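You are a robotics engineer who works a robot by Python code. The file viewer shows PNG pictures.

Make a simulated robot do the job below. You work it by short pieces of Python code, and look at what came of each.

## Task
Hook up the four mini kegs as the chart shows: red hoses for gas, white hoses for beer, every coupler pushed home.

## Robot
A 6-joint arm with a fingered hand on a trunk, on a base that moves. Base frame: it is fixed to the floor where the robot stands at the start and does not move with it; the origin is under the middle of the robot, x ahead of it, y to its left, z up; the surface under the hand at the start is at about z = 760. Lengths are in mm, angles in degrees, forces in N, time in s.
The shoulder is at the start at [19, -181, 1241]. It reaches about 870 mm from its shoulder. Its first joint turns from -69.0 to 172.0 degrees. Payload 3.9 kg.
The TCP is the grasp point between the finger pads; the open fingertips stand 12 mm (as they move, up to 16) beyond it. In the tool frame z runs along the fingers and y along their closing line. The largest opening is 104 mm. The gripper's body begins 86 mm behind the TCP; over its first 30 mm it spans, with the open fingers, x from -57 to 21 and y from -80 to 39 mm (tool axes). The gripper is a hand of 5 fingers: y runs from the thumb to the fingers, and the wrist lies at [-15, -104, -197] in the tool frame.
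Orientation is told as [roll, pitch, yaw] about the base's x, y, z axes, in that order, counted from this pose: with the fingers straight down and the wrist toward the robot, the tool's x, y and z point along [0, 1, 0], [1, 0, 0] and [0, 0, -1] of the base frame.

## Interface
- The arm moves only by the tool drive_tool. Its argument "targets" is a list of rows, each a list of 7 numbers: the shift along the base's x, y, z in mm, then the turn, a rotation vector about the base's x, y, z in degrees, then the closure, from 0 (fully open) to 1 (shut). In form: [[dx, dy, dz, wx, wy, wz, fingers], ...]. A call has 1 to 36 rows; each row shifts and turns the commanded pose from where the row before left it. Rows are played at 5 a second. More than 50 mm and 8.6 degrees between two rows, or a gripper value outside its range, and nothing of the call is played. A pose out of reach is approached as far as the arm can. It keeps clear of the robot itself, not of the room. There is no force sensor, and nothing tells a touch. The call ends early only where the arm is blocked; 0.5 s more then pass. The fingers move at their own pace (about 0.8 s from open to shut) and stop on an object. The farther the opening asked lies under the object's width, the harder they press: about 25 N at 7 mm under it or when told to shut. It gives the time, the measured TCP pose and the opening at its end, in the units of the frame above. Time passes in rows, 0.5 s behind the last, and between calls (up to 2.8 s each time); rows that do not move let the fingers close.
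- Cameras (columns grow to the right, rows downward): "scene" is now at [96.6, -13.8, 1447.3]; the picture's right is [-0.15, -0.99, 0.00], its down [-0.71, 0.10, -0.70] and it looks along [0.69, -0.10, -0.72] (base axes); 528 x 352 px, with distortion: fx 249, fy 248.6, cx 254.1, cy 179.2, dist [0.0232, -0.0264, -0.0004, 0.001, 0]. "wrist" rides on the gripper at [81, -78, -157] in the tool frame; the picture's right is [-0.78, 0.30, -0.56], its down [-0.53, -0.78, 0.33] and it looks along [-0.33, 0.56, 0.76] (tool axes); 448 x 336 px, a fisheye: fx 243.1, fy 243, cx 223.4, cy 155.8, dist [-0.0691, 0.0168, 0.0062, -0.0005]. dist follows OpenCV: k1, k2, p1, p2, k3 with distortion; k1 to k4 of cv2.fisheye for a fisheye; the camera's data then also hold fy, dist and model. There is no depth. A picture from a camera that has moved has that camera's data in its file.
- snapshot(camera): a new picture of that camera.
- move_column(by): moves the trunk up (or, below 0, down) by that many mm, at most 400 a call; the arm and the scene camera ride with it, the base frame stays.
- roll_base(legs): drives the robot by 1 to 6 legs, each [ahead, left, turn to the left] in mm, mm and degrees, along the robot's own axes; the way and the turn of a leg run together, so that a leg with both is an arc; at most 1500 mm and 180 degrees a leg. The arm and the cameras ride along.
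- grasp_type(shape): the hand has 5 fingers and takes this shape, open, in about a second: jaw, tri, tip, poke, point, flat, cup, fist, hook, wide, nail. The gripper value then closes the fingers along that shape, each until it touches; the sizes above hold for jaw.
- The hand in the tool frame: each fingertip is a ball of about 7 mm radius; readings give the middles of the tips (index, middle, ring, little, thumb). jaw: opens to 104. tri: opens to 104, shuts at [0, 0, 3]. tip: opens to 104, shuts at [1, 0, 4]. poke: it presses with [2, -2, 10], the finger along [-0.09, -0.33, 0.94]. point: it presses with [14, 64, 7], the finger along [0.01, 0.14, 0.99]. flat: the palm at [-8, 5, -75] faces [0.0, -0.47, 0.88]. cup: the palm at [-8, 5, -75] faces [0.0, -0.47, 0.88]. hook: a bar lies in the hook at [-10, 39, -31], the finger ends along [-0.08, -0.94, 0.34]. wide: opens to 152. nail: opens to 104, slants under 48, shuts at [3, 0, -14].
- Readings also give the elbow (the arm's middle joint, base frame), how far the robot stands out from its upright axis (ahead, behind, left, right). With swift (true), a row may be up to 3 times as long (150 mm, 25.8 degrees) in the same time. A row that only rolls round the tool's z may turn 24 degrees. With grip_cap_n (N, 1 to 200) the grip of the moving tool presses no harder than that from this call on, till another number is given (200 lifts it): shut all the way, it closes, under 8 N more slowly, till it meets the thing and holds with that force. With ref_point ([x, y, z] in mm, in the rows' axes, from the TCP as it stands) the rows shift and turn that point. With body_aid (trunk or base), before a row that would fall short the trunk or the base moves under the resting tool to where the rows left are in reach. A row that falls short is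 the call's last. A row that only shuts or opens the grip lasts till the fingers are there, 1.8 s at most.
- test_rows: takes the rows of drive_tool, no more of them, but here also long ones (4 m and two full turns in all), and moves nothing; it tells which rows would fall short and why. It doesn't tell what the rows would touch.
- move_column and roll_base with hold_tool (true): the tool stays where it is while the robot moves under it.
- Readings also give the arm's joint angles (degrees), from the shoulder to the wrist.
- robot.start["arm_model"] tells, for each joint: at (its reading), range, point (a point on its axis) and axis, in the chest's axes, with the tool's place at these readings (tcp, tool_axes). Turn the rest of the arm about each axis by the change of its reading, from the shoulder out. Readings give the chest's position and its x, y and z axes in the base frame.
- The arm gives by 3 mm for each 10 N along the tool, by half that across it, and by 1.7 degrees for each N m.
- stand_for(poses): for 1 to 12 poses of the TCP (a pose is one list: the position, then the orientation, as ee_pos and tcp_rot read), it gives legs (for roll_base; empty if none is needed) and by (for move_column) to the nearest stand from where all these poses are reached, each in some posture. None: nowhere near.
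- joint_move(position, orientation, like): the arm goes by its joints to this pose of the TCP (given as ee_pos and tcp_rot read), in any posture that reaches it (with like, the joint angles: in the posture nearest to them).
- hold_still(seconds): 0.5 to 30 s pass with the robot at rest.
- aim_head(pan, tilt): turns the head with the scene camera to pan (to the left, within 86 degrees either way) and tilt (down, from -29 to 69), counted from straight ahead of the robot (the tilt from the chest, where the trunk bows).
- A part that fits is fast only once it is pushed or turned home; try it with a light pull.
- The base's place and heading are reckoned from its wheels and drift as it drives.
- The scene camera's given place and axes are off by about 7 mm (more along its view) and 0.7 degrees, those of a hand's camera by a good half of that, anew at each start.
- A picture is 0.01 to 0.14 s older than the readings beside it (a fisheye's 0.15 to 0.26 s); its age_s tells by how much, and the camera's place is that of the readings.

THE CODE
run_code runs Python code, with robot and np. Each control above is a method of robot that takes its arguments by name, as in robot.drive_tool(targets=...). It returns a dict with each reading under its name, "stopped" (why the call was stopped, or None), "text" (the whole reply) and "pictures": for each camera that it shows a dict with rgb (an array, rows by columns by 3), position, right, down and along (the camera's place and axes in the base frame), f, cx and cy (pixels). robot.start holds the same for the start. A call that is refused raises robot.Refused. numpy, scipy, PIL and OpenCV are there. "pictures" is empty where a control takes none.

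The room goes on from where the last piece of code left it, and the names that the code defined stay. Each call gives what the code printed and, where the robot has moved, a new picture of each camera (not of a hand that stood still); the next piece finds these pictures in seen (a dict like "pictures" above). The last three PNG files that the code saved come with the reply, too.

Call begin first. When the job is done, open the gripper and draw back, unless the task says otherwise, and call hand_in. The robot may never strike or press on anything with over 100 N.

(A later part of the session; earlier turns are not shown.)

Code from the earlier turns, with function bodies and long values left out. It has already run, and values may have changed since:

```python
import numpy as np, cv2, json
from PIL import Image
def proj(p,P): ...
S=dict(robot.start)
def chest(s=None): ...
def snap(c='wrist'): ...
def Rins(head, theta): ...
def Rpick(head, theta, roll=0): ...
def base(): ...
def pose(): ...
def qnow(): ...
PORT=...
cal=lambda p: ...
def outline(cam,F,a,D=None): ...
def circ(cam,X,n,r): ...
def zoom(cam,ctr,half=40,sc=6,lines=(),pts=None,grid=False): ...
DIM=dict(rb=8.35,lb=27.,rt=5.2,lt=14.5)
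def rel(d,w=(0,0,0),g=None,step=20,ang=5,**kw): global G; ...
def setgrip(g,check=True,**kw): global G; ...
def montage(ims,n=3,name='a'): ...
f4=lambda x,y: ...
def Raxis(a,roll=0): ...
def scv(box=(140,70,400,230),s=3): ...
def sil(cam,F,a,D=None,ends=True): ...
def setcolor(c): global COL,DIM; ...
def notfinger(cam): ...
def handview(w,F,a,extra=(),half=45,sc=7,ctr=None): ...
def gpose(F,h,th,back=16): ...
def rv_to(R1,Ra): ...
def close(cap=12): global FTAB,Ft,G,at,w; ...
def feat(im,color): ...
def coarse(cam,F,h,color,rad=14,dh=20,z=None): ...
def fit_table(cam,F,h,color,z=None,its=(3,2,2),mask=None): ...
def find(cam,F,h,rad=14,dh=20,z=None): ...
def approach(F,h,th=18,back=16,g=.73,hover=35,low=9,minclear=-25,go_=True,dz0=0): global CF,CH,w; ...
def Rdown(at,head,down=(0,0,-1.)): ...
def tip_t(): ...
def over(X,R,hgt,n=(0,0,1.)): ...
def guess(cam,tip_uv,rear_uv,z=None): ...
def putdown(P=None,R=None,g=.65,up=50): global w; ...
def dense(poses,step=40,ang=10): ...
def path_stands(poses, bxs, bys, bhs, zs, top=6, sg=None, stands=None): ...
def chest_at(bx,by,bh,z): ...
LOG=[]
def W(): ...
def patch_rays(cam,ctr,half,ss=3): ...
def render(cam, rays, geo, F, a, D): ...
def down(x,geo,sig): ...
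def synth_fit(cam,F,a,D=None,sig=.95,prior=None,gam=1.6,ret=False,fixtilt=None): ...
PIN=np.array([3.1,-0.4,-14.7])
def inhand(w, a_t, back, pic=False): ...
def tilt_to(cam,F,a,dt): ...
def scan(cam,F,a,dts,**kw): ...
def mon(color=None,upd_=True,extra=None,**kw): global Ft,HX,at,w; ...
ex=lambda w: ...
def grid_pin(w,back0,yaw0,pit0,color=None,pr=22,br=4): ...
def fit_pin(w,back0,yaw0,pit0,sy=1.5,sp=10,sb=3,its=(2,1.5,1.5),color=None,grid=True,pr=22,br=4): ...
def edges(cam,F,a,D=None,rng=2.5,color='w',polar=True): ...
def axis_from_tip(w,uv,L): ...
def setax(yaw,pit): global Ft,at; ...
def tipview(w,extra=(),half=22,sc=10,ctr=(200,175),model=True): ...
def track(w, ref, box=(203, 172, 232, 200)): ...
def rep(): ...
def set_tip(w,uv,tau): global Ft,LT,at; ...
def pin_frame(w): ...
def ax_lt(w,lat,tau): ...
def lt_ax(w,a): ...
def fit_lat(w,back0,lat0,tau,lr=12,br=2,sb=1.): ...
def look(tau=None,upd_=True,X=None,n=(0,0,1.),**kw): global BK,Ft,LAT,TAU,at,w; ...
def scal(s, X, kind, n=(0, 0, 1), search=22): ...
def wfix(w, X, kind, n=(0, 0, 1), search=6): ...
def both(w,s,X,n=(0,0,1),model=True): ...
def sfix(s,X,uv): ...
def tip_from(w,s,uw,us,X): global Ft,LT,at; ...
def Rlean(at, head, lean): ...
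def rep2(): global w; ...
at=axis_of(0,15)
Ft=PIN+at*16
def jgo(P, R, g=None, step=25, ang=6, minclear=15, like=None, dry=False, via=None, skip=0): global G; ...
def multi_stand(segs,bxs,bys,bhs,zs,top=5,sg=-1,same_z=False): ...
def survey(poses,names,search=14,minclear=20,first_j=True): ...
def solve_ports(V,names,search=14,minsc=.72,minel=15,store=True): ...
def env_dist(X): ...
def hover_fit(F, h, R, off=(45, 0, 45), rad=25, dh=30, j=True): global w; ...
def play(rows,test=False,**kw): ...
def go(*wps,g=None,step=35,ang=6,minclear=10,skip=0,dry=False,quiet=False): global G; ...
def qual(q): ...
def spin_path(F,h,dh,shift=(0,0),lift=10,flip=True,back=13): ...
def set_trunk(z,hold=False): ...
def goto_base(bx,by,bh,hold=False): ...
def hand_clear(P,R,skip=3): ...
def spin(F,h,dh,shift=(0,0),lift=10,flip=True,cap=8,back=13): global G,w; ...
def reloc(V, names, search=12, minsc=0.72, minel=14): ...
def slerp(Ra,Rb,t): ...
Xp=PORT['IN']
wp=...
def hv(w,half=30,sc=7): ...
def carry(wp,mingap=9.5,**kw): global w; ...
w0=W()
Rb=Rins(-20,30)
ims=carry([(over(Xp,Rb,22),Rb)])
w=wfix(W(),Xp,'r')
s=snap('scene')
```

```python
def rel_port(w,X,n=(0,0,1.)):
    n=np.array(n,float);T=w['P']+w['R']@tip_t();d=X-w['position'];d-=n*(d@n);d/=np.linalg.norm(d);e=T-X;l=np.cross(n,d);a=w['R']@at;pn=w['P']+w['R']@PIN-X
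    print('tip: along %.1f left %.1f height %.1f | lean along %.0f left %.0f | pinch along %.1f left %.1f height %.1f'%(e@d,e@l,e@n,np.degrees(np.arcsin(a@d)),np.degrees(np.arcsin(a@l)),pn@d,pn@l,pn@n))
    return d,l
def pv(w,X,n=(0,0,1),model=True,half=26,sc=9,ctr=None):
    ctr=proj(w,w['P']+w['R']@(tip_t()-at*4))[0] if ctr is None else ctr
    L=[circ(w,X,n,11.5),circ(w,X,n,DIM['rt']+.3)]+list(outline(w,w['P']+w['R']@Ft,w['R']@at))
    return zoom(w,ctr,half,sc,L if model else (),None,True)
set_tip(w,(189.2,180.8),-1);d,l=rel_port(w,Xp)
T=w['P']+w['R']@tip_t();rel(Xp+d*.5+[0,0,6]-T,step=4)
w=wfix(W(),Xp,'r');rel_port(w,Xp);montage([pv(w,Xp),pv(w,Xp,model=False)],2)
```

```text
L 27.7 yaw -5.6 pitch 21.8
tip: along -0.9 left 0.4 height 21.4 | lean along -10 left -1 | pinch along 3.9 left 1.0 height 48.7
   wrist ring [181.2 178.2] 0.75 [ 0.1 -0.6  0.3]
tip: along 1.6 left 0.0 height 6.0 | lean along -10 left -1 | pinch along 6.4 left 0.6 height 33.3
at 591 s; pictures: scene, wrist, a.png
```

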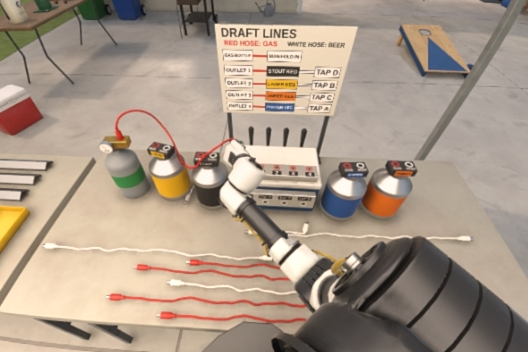

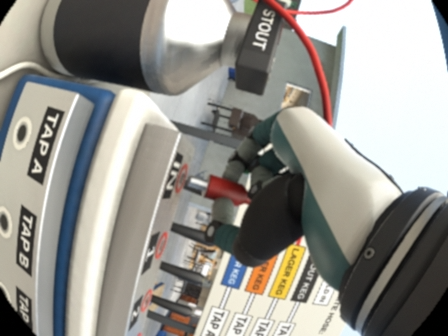

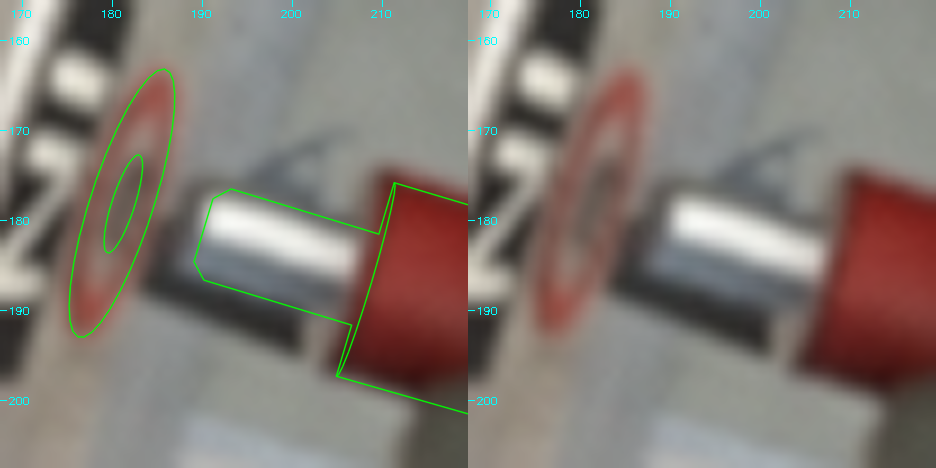

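```python
def pin_rel(w,X,n=(0,0,1.)):
    n=np.array(n,float);d=X-w['position'];d-=n*(d@n);d/=np.linalg.norm(d);l=np.cross(n,d);pn=w['P']+w['R']@PIN-X
    return np.array([pn@d,pn@l,pn@n]),d,l
def chk(X,n=(0,0,1.),half=26,sc=8):
    global w
    w=W();pr,d,l=pin_rel(w,X,n);print('pinch along,left,height',pr.round(1),'gap',S['finger_gap'])
    return zoom(w,(205,184),half,sc,(),None,True)
ims=[]
rel(-d*.7+[0,0,-6],step=3);ims.append(chk(Xp))
rel([0,0,-4],step=2);ims.append(chk(Xp))
rel(-d*4.5+[0,0,-.5],step=2);ims.append(chk(Xp))
rel([0,0,-3],step=2);ims.append(chk(Xp))
montage(ims,4)
```

```text
pinch along,left,height [ 5.1  0.6 27.7] gap 11.3
pinch along,left,height [ 6.3  2.3 24.8] gap 10.7
pinch along,left,height [ 0.9  2.4 24.8] gap 10.6
pinch along,left,height [ 1.9  2.2 23.4] gap 10.6
at 598 s; pictures: scene, wrist, a.png
```

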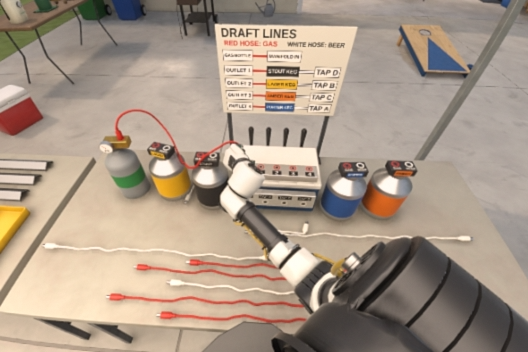

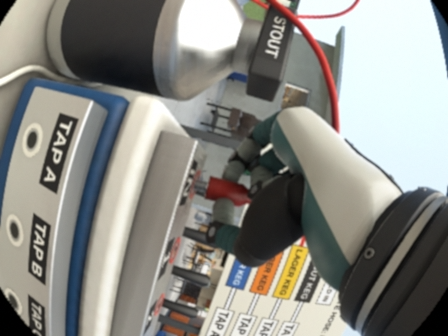

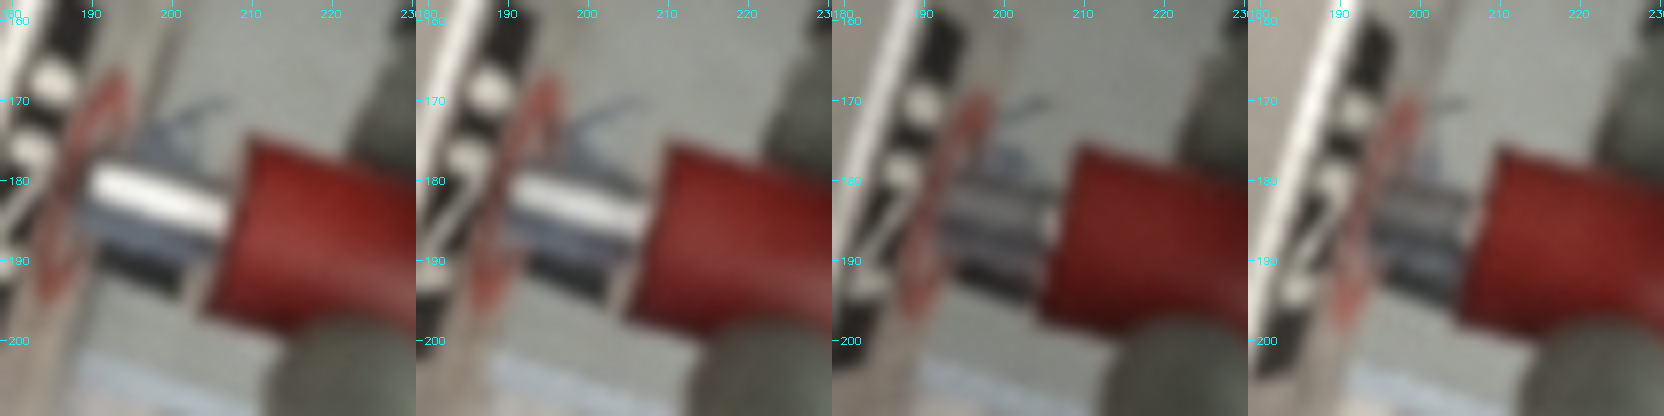

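```python
def push(X,target,n=(0,0,1.),step=3,maxn=9,gain=.5,show_every=1):
    # push along -n, steering the pinch over the hole, until its height is at target
    ims=[];n=np.array(n,float);pr,d,l=pin_rel(w,X,n)
    for i in range(maxn):
        c=np.clip(-gain*pr[:2],-1.5,1.5)
        rel(d*c[0]+l*c[1]-n*step,step=3.5);ims.append(chk(X,n,sc=6));pr,d,l=pin_rel(w,X,n)
        if pr[2]<=target or S['finger_gap']<8: break
    return ims
ims=push(Xp,13.8,maxn=6);montage(ims,6)
```

```text
pinch along,left,height [-0.7  2.1 20.5] gap 10.7
pinch along,left,height [ 0.3  1.3 19.8] gap 11.1
pinch along,left,height [-0.1  1.1 19.3] gap 10.8
pinch along,left,height [-0.   0.3 16.7] gap 11.1
pinch along,left,height [-1.2  0.1 14.1] gap 11.1
pinch along,left,height [-0.8  0.6 11.9] gap 11.2
at 604 s; pictures: scene, wrist, a.png
```

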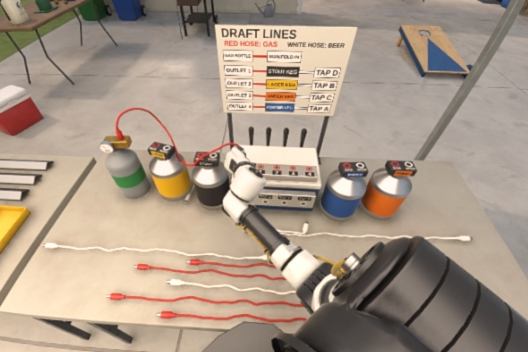

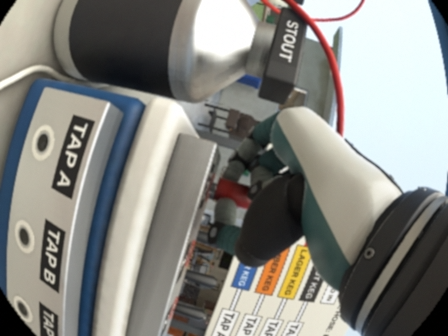

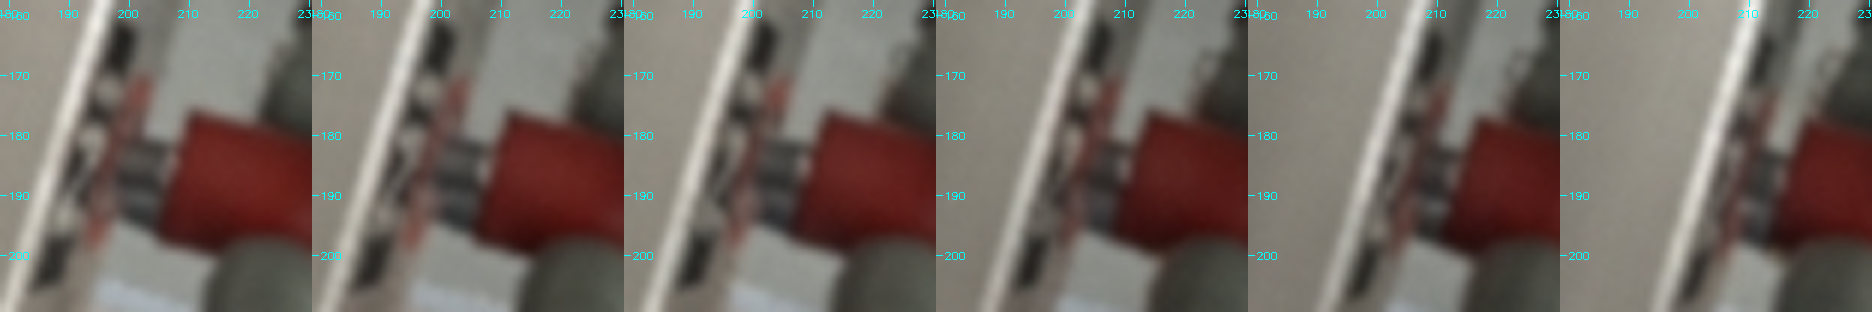

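```python
ims=[]
rel([0,0,7],step=3.5);ims.append(chk(Xp,sc=6))
setgrip(.76);ims.append(chk(Xp,sc=6))
pr,d,l=pin_rel(w,Xp);rel(-d*pr[0]-l*pr[1]+[0,0,27-pr[2]],step=4);ims.append(chk(Xp,sc=6))
montage(ims,3)
```

```text
pinch along,left,height [-0.8  0.1 13. ] gap 11.1
pinch along,left,height [-5.3 -0.8 10.5] gap 24.6
pinch along,left,height [ 1.1  1.9 25.6] gap 24.6
at 610 s; pictures: scene, wrist, a.png
```

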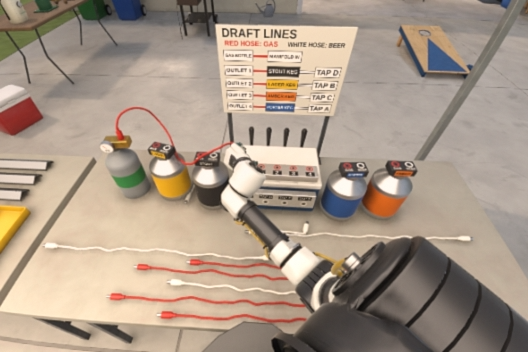

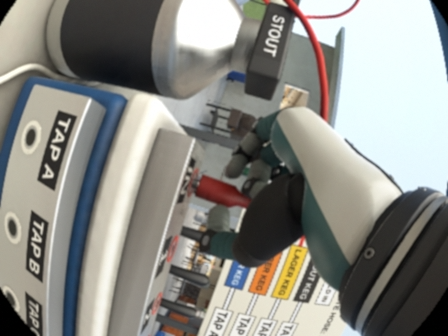

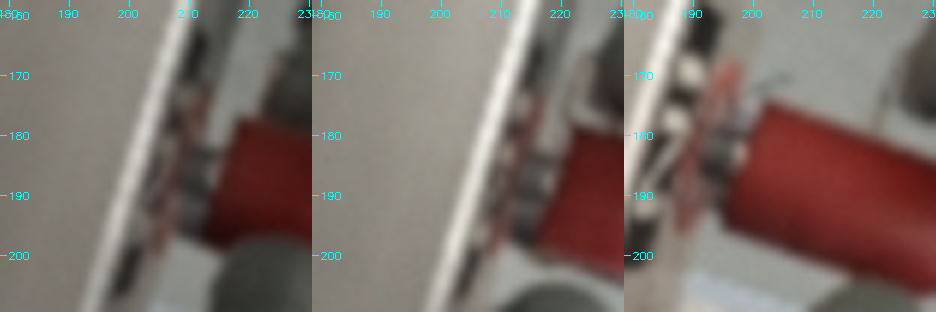

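```python
ims=[]
rel(-d*.6-l*1.5);ims.append(chk(Xp,sc=6))
play([[0,0,0,0,0,0,g] for g in (0.86,0.92,.96,.96)],grip_cap_n=20);G=.96;ims.append(chk(Xp,sc=6));print([S['fingertips'][j] for j in (0,4)])
for i in range(4):
    rel([0,0,-3]);ims.append(chk(Xp,sc=6))
montage(ims,6)
```

```text
pinch along,left,height [ 1.4  1.  25.2] gap 24.6
pinch along,left,height [ 2.2 -0.2 27.2] gap 12.4
[[8.5, 13.2, -13.6], [4.2, -13.7, -15.8]]
pinch along,left,height [ 2.5 -0.8 26.6] gap 12.5
pinch along,left,height [ 2.7 -0.8 25.7] gap 12.4
pinch along,left,height [ 2.9  0.4 24. ] gap 12.6
pinch along,left,height [ 2.1 -0.5 23.4] gap 12.6
at 617 s; pictures: scene, wrist, a.png
```

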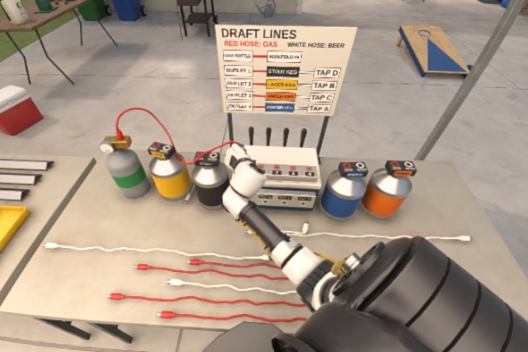

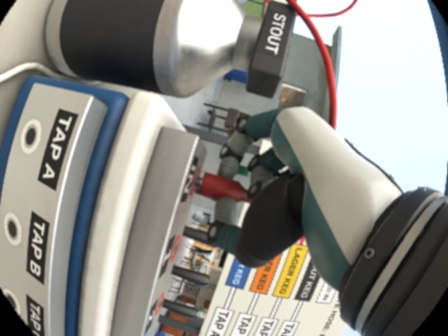

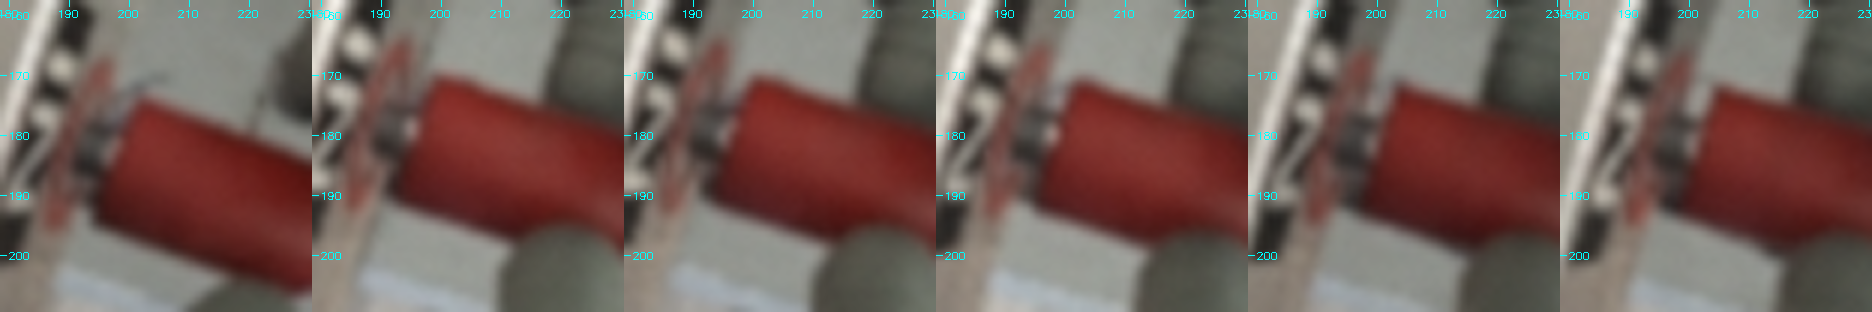

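```python
import inspect
w=W();s=snap('scene')
Image.fromarray(np.hstack([cv2.resize(w['rgb'],None,fx=2,fy=2,interpolation=cv2.INTER_CUBIC),cv2.resize(s['rgb'],(1008,672),interpolation=cv2.INTER_CUBIC)])).save('a.png')
```

```text
at 618 s; pictures: scene, wrist, a.png
```

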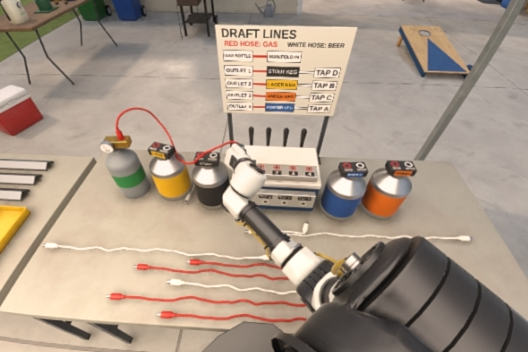

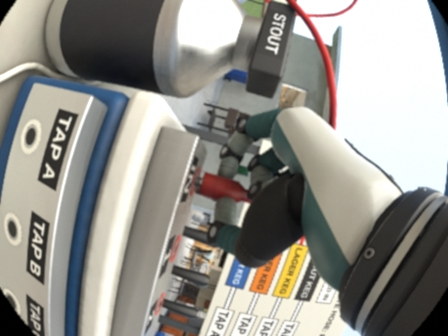

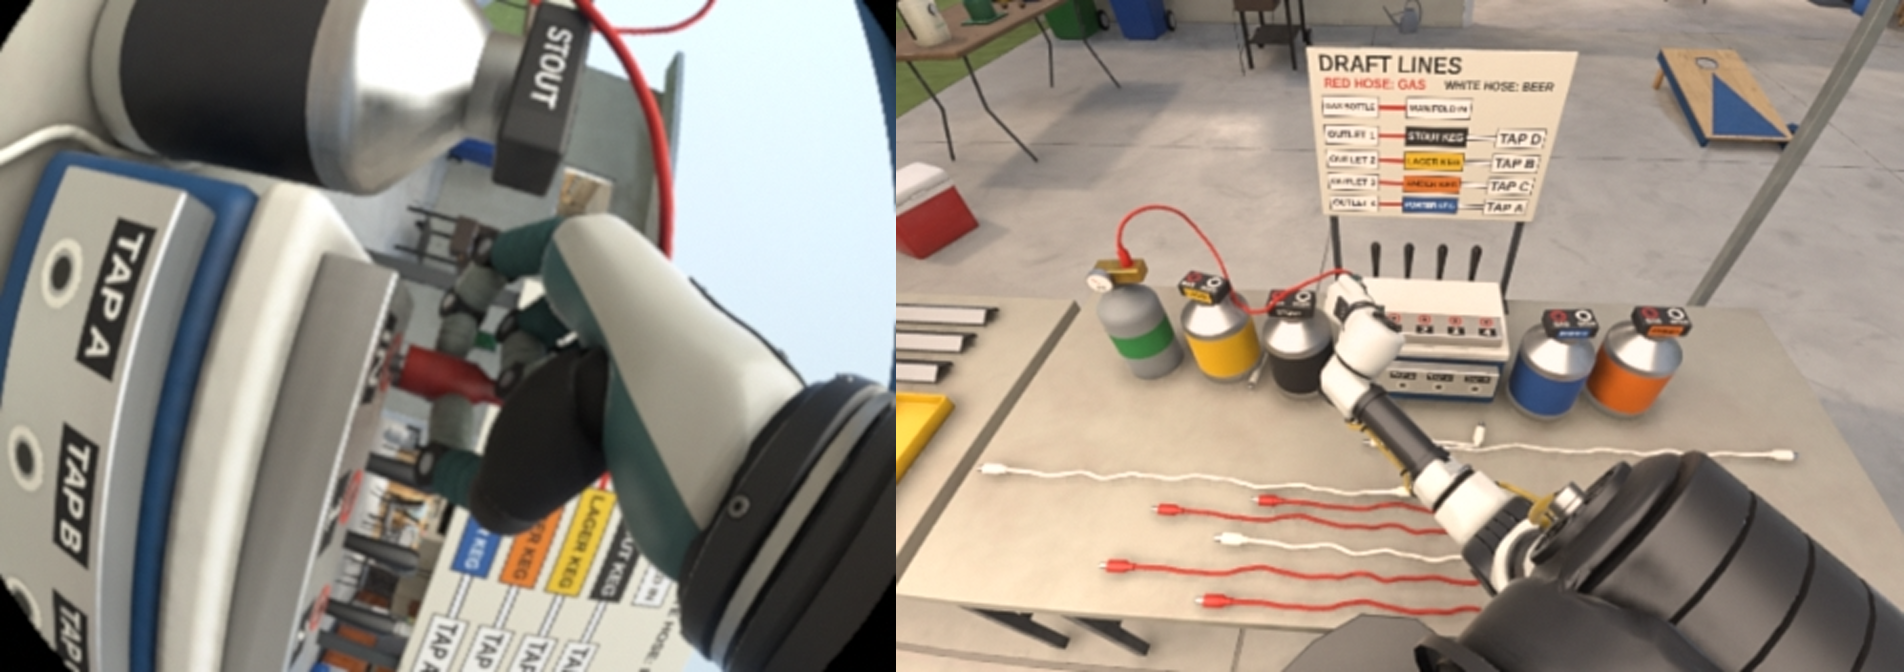

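```python
Xp=PORT['IN']
ims=[chk(Xp)]
for i in range(2):
    rel([0,0,-2.5],step=3);ims.append(chk(Xp));print(S['fingertips'])
montage(ims,3)
```

```text
pinch along,left,height [ 2.1 -0.5 23.4] gap 12.6
pinch along,left,height [ 2.3 -0.7 21.2] gap 12.7
[[8.1, 13.4, -14.2], [-9.1, -1.5, -57.7], [-25.0, -3.3, -65.2], [-37.1, -5.6, -69.8], [-0.1, -12.0, -16.6]]
pinch along,left,height [ 3.2 -0.4 21.2] gap 12.7
[[8.1, 13.4, -14.2], [-9.1, -1.5, -57.7], [-24.8, -3.9, -66.3], [-37.1, -5.6, -69.8], [-1.5, -11.6, -17.9]]
at 621 s; pictures: scene, wrist, a.png
```

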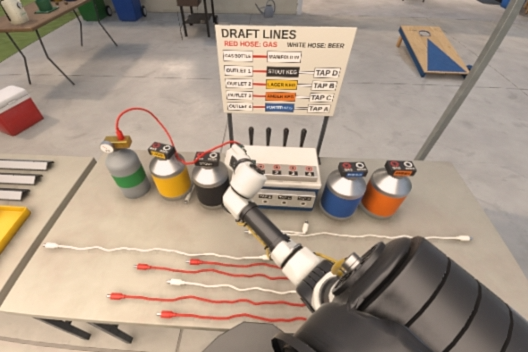

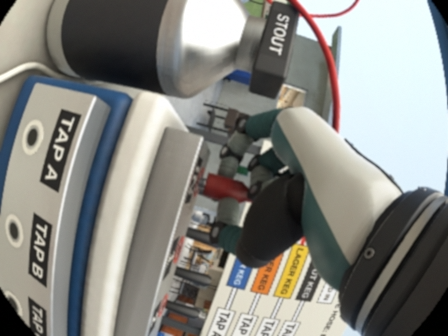

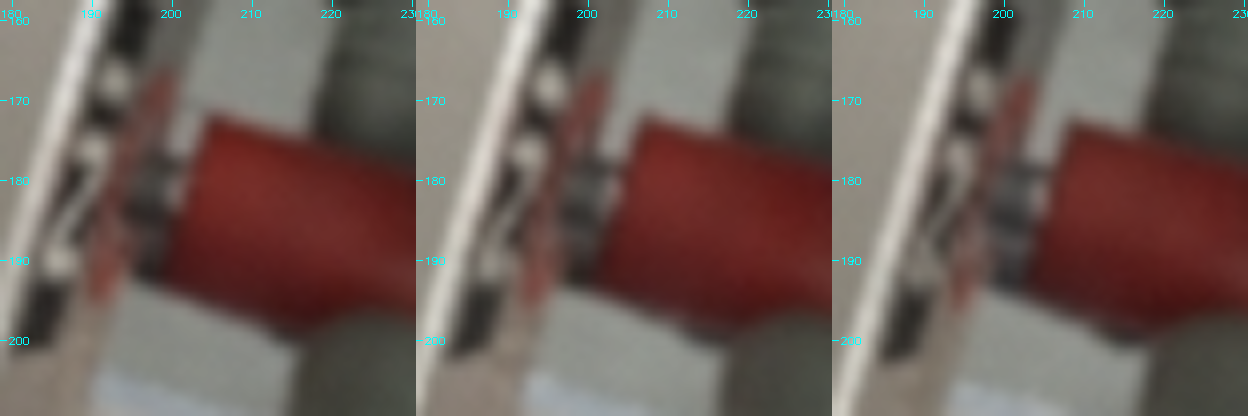

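```python
ims=[]
for i in range(3):
    rel([0,0,3],step=3);ims.append(chk(Xp));print(S['fingertips'][0],S['fingertips'][4],S['ee_pos'],S['tcp_rot'])
montage(ims,3)
```

```text
pinch along,left,height [ 3.   0.1 21.3] gap 12.6
[8.1, 13.4, -14.2] [-1.5, -11.6, -17.9] [865.4, -197.1, 963.8] [-60.2, -0.7, 70.2]
pinch along,left,height [ 2.4 -0.5 21.7] gap 12.5
[7.4, 13.1, -13.5] [-0.8, -11.4, -16.9] [865.4, -197.0, 964.0] [-60.1, -0.7, 70.1]
pinch along,left,height [ 3.   0.2 21.4] gap 12.2
[7.4, 13.1, -13.5] [0.3, -11.9, -16.3] [865.2, -197.1, 964.2] [-60.0, -0.5, 70.2]
at 623 s; pictures: scene, wrist, a.png
```

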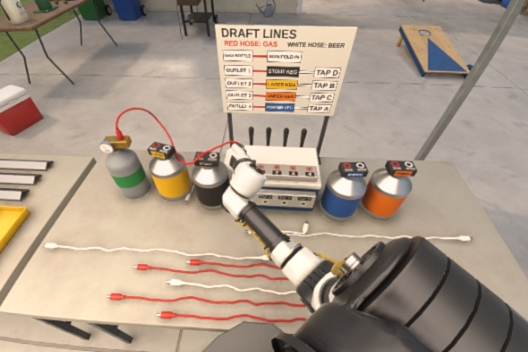

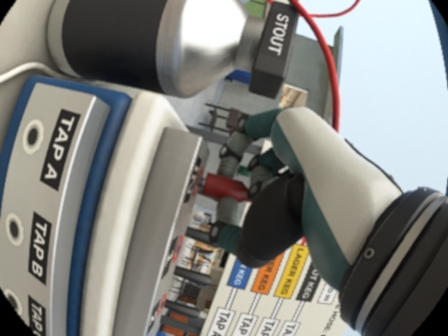

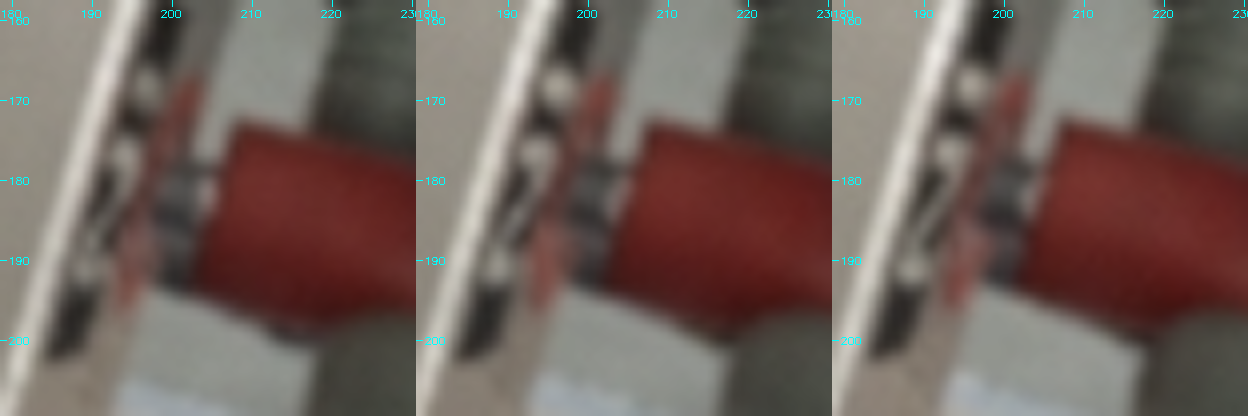

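```python
print(len(LOG),DIM)
info=[]
for i,p in enumerate(LOG):
    pn=p['P']+p['R']@PIN
    for k in ('gas','IN'):
        if np.linalg.norm(pn-PORT[k])<60: info.append((i,k,(pn-PORT[k]).round(1).tolist()))
for x in info: print(x)
```

```text
97 {'rb': 8.3, 'lb': 27.0, 'rt': 3.9, 'lt': 13.8, 'red': True}
(3, 'gas', [4.9, -6.4, 42.0])
(4, 'gas', [4.9, -6.4, 42.1])
(5, 'gas', [4.0, -6.0, 40.1])
(6, 'gas', [5.7, -3.7, 34.1])
(7, 'gas', [3.8, -4.7, 31.9])
(8, 'gas', [5.1, -4.5, 31.0])
(9, 'gas', [4.9, -3.9, 29.0])
(10, 'gas', [3.3, -4.4, 28.6])
(11, 'gas', [4.9, -4.8, 43.1])
(12, 'gas', [4.8, -6.2, 44.1])
(13, 'gas', [4.8, -6.1, 44.1])
(14, 'gas', [4.8, -3.9, 35.6])
(15, 'gas', [2.2, -2.1, 32.2])
(16, 'gas', [0.8, -2.1, 57.5])
(17, 'gas', [5.2, -5.4, 55.2])
(18, 'gas', [5.3, -5.4, 55.6])
(19, 'gas', [5.2, -7.3, 56.0])
(20, 'gas', [12.4, -9.1, 34.9])
(21, 'gas', [12.3, -7.8, 50.1])
(22, 'gas', [8.1, -3.9, 52.5])
(23, 'gas', [8.6, -6.8, 40.5])
(24, 'gas', [10.8, -4.9, 31.7])
(25, 'gas', [10.9, -4.9, 28.5])
(26, 'gas', [11.1, -5.8, 25.4])
(27, 'gas', [11.0, -5.1, 26.9])
(28, 'gas', [8.3, -6.0, 24.4])
(29, 'gas', [5.1, -5.4, 25.1])
(30, 'gas', [4.6, -5.9, 22.6])
(31, 'gas', [4.2, -6.3, 21.9])
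(32, 'gas', [5.0, -6.1, 20.7])
(33, 'gas', [4.7, -6.2, 19.1])
(34, 'gas', [4.5, -6.7, 19.4])
(35, 'gas', [3.7, -5.9, 16.6])
(36, 'gas', [3.7, -6.5, 14.3])
(37, 'gas', [3.6, -6.0, 13.1])
(38, 'gas', [3.4, -6.2, 12.5])
(39, 'gas', [4.3, -5.9, 13.6])
(40, 'gas', [3.4, -6.7, 14.8])
(41, 'gas', [-30.3, -4.2, 31.6])
(68, 'IN', [3.7, 1.2, 48.4])
(69, 'IN', [3.7, 1.3, 48.3])
(70, 'IN', [6.2, 1.8, 32.9])
(71, 'IN', [5.0, 1.1, 27.7])
(72, 'IN', [6.0, 2.8, 24.8])
(73, 'IN', [0.7, 2.5, 24.8])
(74, 'IN', [1.7, 2.4, 23.4])
(75, 'IN', [-0.9, 2.0, 20.5])
(76, 'IN', [0.1, 1.4, 19.8])
(77, 'IN', [-0.2, 1.0, 19.3])
(78, 'IN', [-0.1, 0.3, 16.7])
(79, 'IN', [-1.2, -0.0, 14.1])
(80, 'IN', [-0.9, 0.6, 11.9])
(81, 'IN', [-0.8, 0.0, 13.0])
(82, 'IN', [-5.2, -1.3, 10.5])
(83, 'IN', [0.9, 2.0, 25.6])
(84, 'IN', [1.3, 1.2, 25.2])
(85, 'IN', [2.2, -0.0, 27.2])
(86, 'IN', [2.5, -0.5, 26.6])
(87, 'IN', [2.8, -0.5, 25.7])
(88, 'IN', [2.9, 0.7, 24.0])
(89, 'IN', [2.1, -0.3, 23.4])
(90, 'IN', [2.1, -0.3, 23.4])
(91, 'IN', [2.1, -0.3, 23.4])
(92, 'IN', [2.3, -0.4, 21.2])
(93, 'IN', [3.2, -0.1, 21.2])
(94, 'IN', [2.9, 0.4, 21.3])
(95, 'IN', [2.4, -0.3, 21.7])
(96, 'IN', [3.0, 0.5, 21.4])
at 623 s; pictures: none, as the robot has not moved
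```

```python
def lab(im,t):
    im=im.copy();cv2.putText(im,str(t),(10,im.shape[0]-10),0,.7,(255,255,0),2);return im
ims=[lab(zoom(LOG[i],(205,184),34,5,(),None,True),i) for i in (22,30,33,34,35,36,38,40,68,70,73,75,78,80,83,96)]
montage(ims,4)
```

```text
at 623 s; pictures: a.png
```

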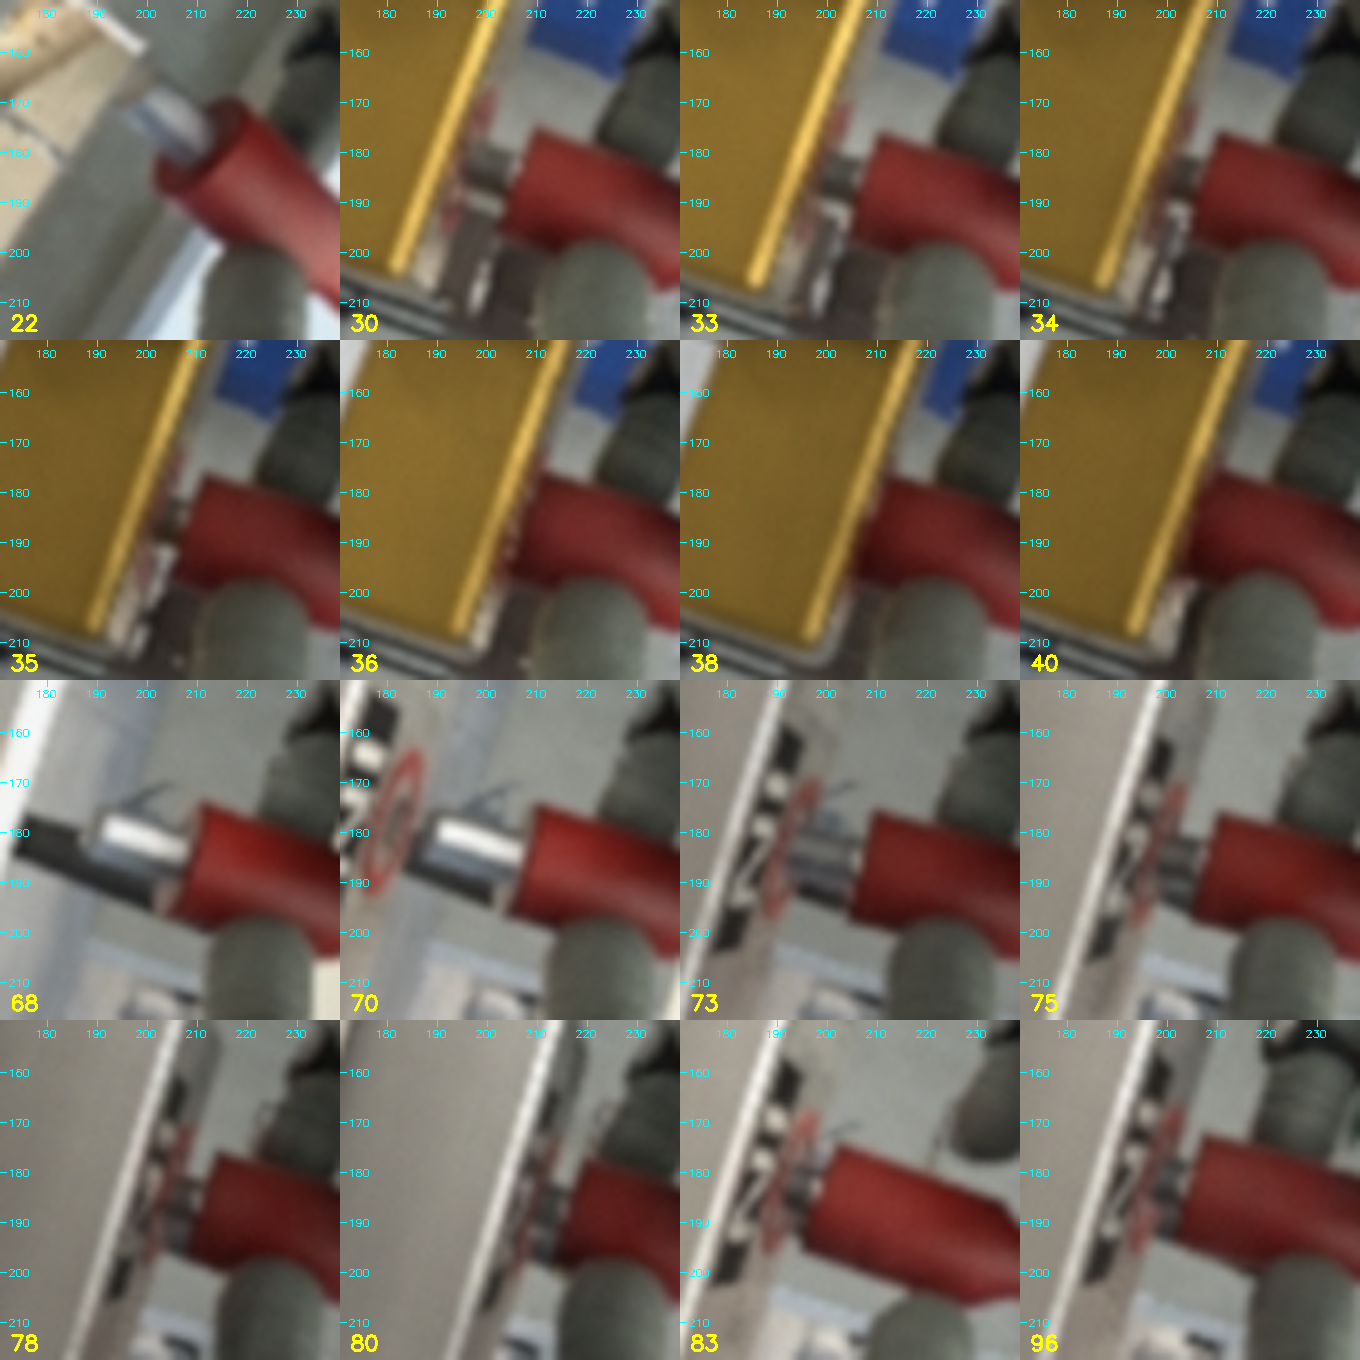

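```python
ims=[]
setgrip(.7);ims.append(chk(Xp));print(S['ee_pos'],S['tcp_rot'],S['fingertips'][0],S['fingertips'][4])
pr,d,l=pin_rel(w,Xp)
rel([0,0,36-pr[2]],step=6);chk(Xp);ims.append(zoom(w,(215,190),40,5,(),[proj(w,w['P']+w['R']@PIN)[0]],True)[:400,:400]);ims[0]=ims[0][:400,:400]
montage(ims,2)
```

```text
pinch along,left,height [-0.9 -1.  21. ] gap 31.7
[862.4, -198.0, 962.8] [-60.3, -0.5, 70.3] [1.3, 23.1, -13.9] [2.1, -23.4, -14.6]
pinch along,left,height [ 2.7  1.  31.1] gap 31.4
at 628 s; pictures: scene, wrist, a.png
```

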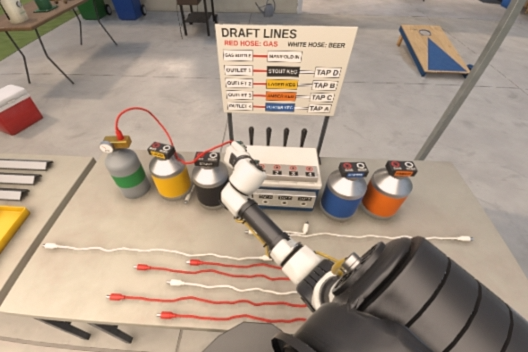

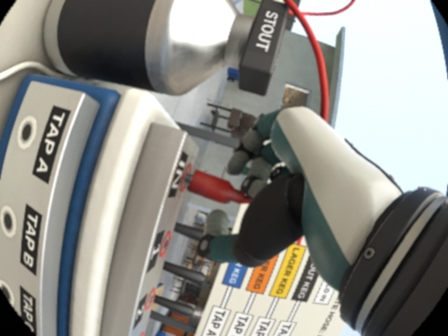

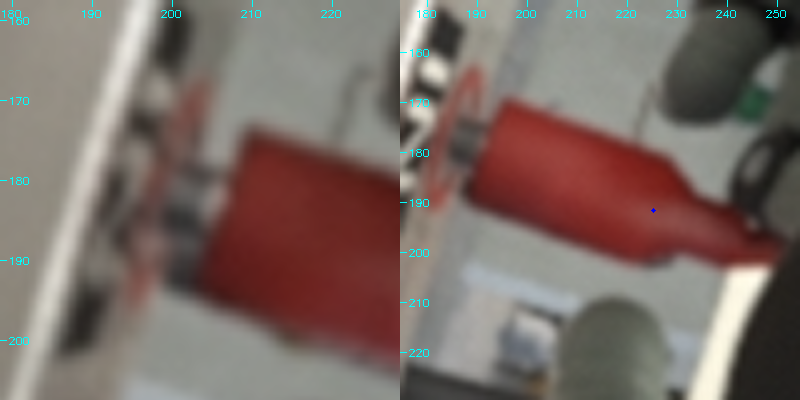

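```python
print(S['text'])
print(qnow(),qual(qnow()[None]) )
for dz in (4,4,-4,-4):
    rel([0,0,dz],step=4);print(dz,S['ee_pos'],S['tcp_rot'],qnow().round(1),chest()[0].round(1))
```

```text
clock: 628.1
ee_pos: [865.4, -195.8, 972.9]
tcp_rot: [-59.8, 0.0, 70.0]
finger_gap: 31.4
shape: nail
fingertips: [[1.3, 23.1, -13.9], [-9.8, -1.9, -45.8], [-26.1, -8.1, -55.2], [-36.0, -7.9, -62.9], [2.1, -23.4, -14.6]]
joint angles: [8.0, 18.4, 0.0, 89.6, -24.7, -43.3, -23.1]
elbow: [447.9, -440.6, 1033.3]
trunk travel left (down, up): [-443.0, 15.0]
robot x, y, heading: [171.5, -330.6, 52.2]
stands out: [582.0, 320.0, 284.0, 479.0]
chest position: [154.9, -355.4, 1339.5]
chest axes: [[0.6151, 0.7884, -0.0016], [-0.7884, 0.6151, 0.002], [0.0026, 0.0, 1.0]]
head pan, tilt: [-41.8, 47.3]
[  8.   18.4   0.   89.6 -24.7 -43.3 -23.1] [43.3]
4 [865.9, -199.8, 975.8] [-59.7, 0.1, 70.0] [  8.   18.7   0.   90.2 -24.1 -43.9 -23.6] [ 157.5 -355.5 1339.6]
4 [866.0, -199.6, 980.3] [-59.9, 0.1, 70.2] [  8.1  18.8   0.   91.  -23.8 -44.6 -24.1] [ 157.8 -355.6 1339.6]
-4 [867.9, -198.6, 979.1] [-60.0, -0.2, 70.1] [  8.1  18.8   0.   90.4 -24.1 -44.  -23.7] [ 157.2 -356.1 1339.9]
-4 [866.6, -199.8, 976.9] [-59.9, -0.1, 70.1] [  8.   18.6   0.   89.9 -24.4 -43.5 -23.3] [ 156.9 -356.1 1339.9]
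at 631 s; pictures: scene, wrist
```

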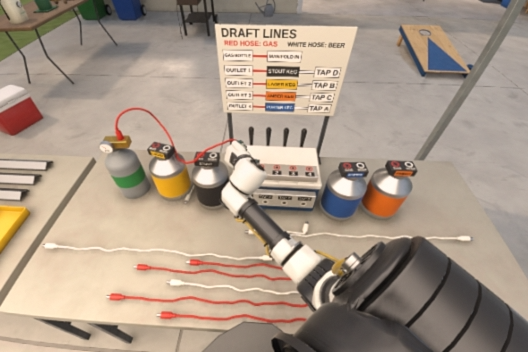

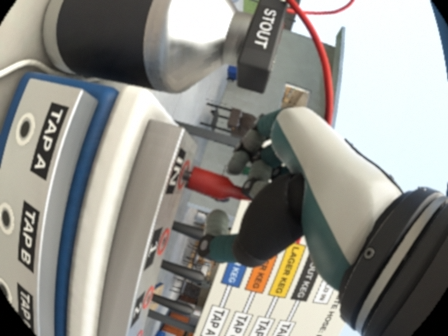

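```python
def cv(X,n=(0,0,1.),half=40,sc=5):
    chk(X,n);return zoom(w,(215,190),half,sc,(),[proj(w,w['P']+w['R']@PIN)[0]],True)
ims=[cv(Xp)]
pr,d,l=pin_rel(w,Xp)
rel(d*(1-pr[0])+l*(0-pr[1])+[0,0,37-pr[2]],step=4);ims.append(cv(Xp))
montage(ims,2)
```

```text
pinch along,left,height [ 2.7 -1.7 32.9] gap 31.4
pinch along,left,height [ 2.4 -0.7 35.3] gap 31.4
at 634 s; pictures: scene, wrist, a.png
```

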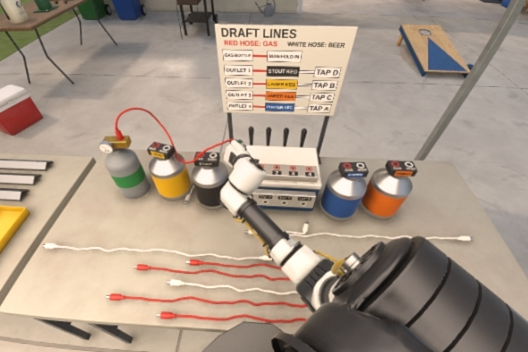

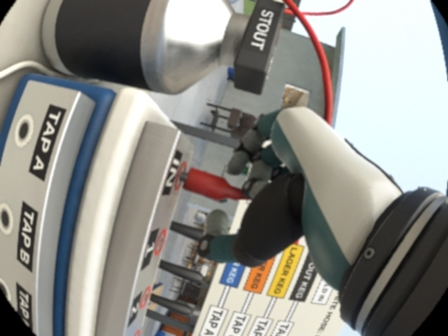

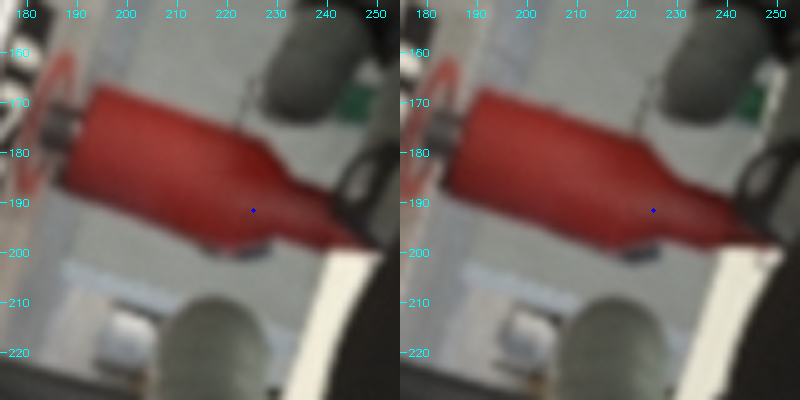

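```python
rel([0,0,2.5]);ims=[cv(Xp)]
play([[0,0,0,0,0,0,g] for g in (0.8,0.88,0.95,1,1)],grip_cap_n=16);G=1.
ims.append(cv(Xp));print(S['fingertips'][0],S['fingertips'][4])
for dz in (7,4,3):
    rel([0,0,-dz],step=4);ims.append(cv(Xp));print(S['fingertips'][0],S['fingertips'][4])
montage(ims,3)
```

```text
pinch along,left,height [ 2.4 -0.5 37.3] gap 31.4
pinch along,left,height [ 3.  -0.2 39.4] gap 9.7
[6.9, 12.4, -13.0] [1.6, -12.2, -14.7]
pinch along,left,height [ 3.4  0.4 37.2] gap 9.6
[6.9, 12.4, -13.0] [0.0, -11.8, -16.4]
pinch along,left,height [ 3.7  0.7 36.1] gap 9.8
[6.5, 12.8, -13.9] [0.0, -11.8, -16.4]
pinch along,left,height [ 3.7  1.7 35.7] gap 10.2
[6.5, 12.8, -13.9] [-1.1, -12.0, -16.0]
at 641 s; pictures: scene, wrist, a.png
```

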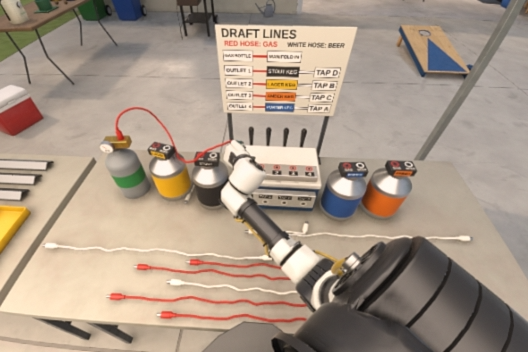

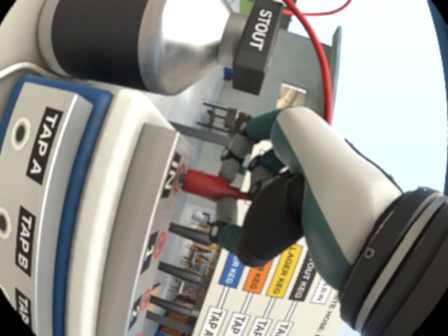

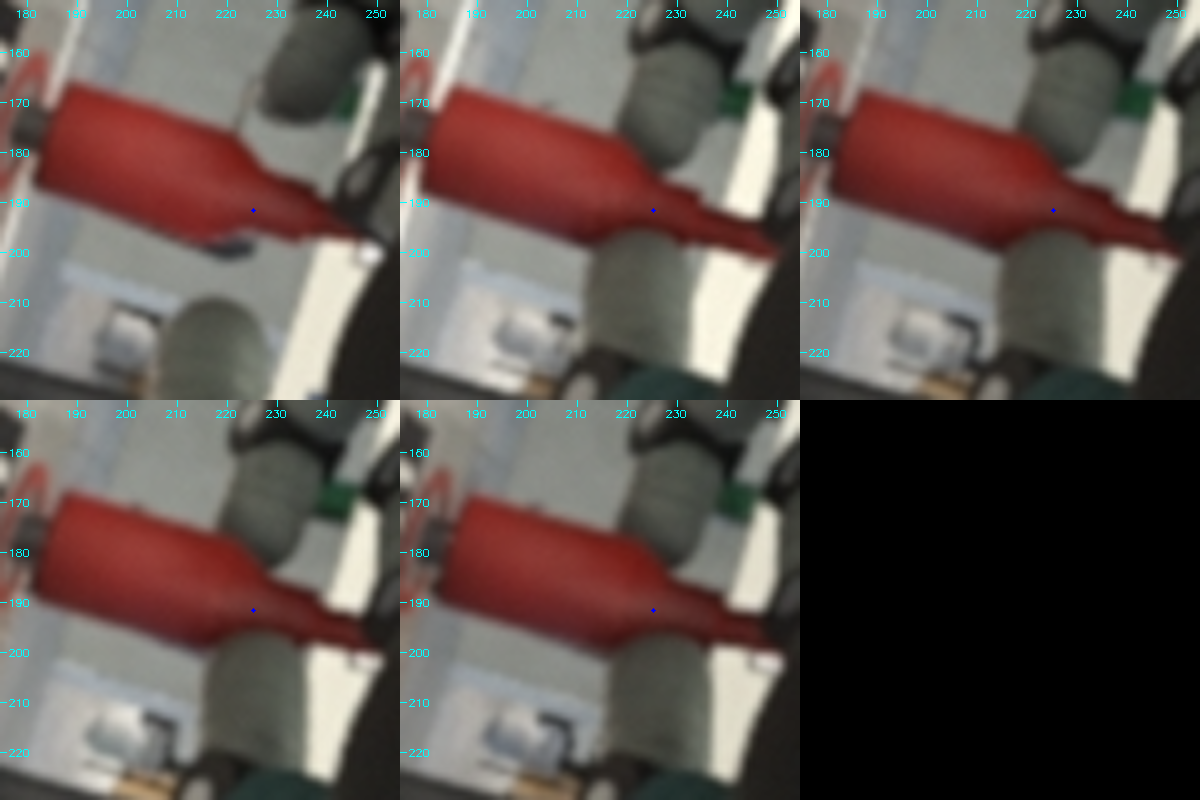

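```python
def cv(X,n=(0,0,1.),half=40,sc=5,c=(205,186)):
    chk(X,n);return zoom(w,c,half,sc,(),[proj(w,w['P']+w['R']@PIN)[0]],True)
ims=[]
pr,d,l=pin_rel(w,Xp)
for v in (-d*3-l*1.5,-d*2+[0,0,-2]):
    rel(v,step=4);ims.append(cv(Xp));print(S['fingertips'][0],S['fingertips'][4])
montage(ims,2)
```

```text
pinch along,left,height [ 0.4 -0.9 30.9] gap 10.1
[6.5, 12.8, -13.9] [0.5, -11.9, -15.4]
pinch along,left,height [-0.5 -0.2 30.8] gap 10.1
[6.5, 12.8, -13.9] [0.5, -11.9, -15.4]
at 643 s; pictures: scene, wrist, a.png
```

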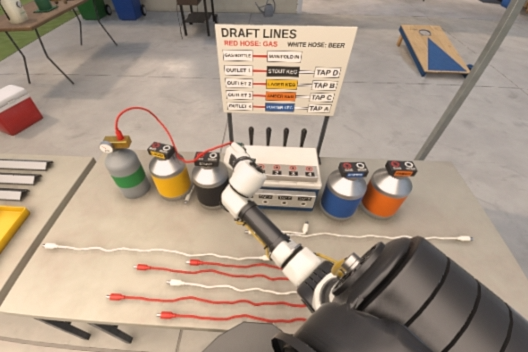

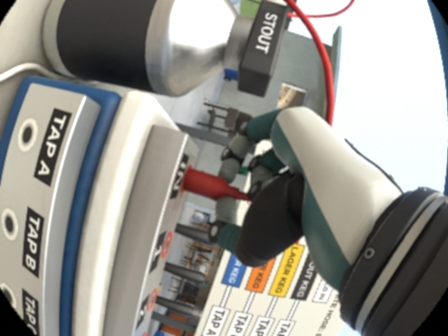

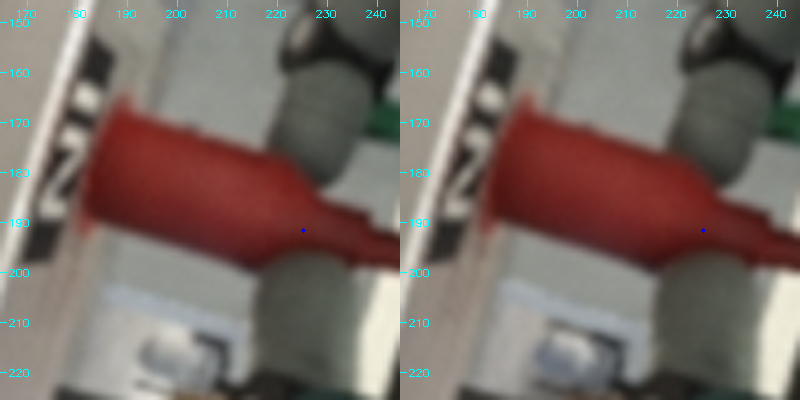

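```python
rel([0,0,7],step=4);ims=[cv(Xp)]
setgrip(.62);ims.append(cv(Xp))
P,R=pose();rel(-R[:,2]*45,step=12);ims.append(cv(Xp,c=proj(W(),Xp+[0,0,15])[0]))
rel(-R[:,2]*60+[0,0,30],step=20)
montage(ims,3)
```

```text
pinch along,left,height [ 0.9 -0.2 30.3] gap 9.6
pinch along,left,height [-2.5 -2.5 30.1] gap 40.1
pinch along,left,height [-37.1  11.8  52.3] gap 40.1
at 651 s; pictures: scene, wrist, a.png
```

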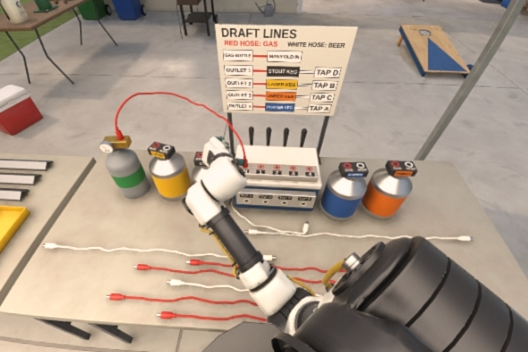

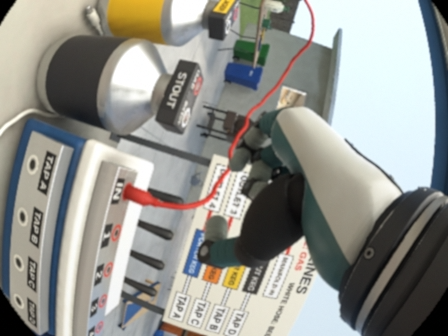

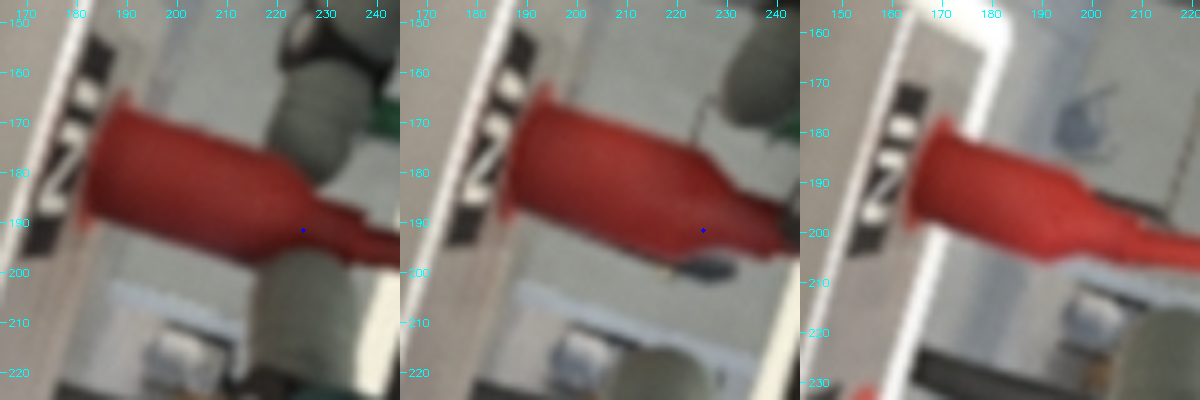

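```python
P,R=pose();rel(-R[:,2]*60+[0,0,20],step=20)
s=snap('scene');w=W()
Image.fromarray(np.hstack([cv2.resize(w['rgb'],None,fx=2,fy=2,interpolation=cv2.INTER_CUBIC),cv2.resize(s['rgb'],(1008,672),interpolation=cv2.INTER_CUBIC)])).save('a.png')
```

```text
at 652 s; pictures: scene, wrist, a.png
```

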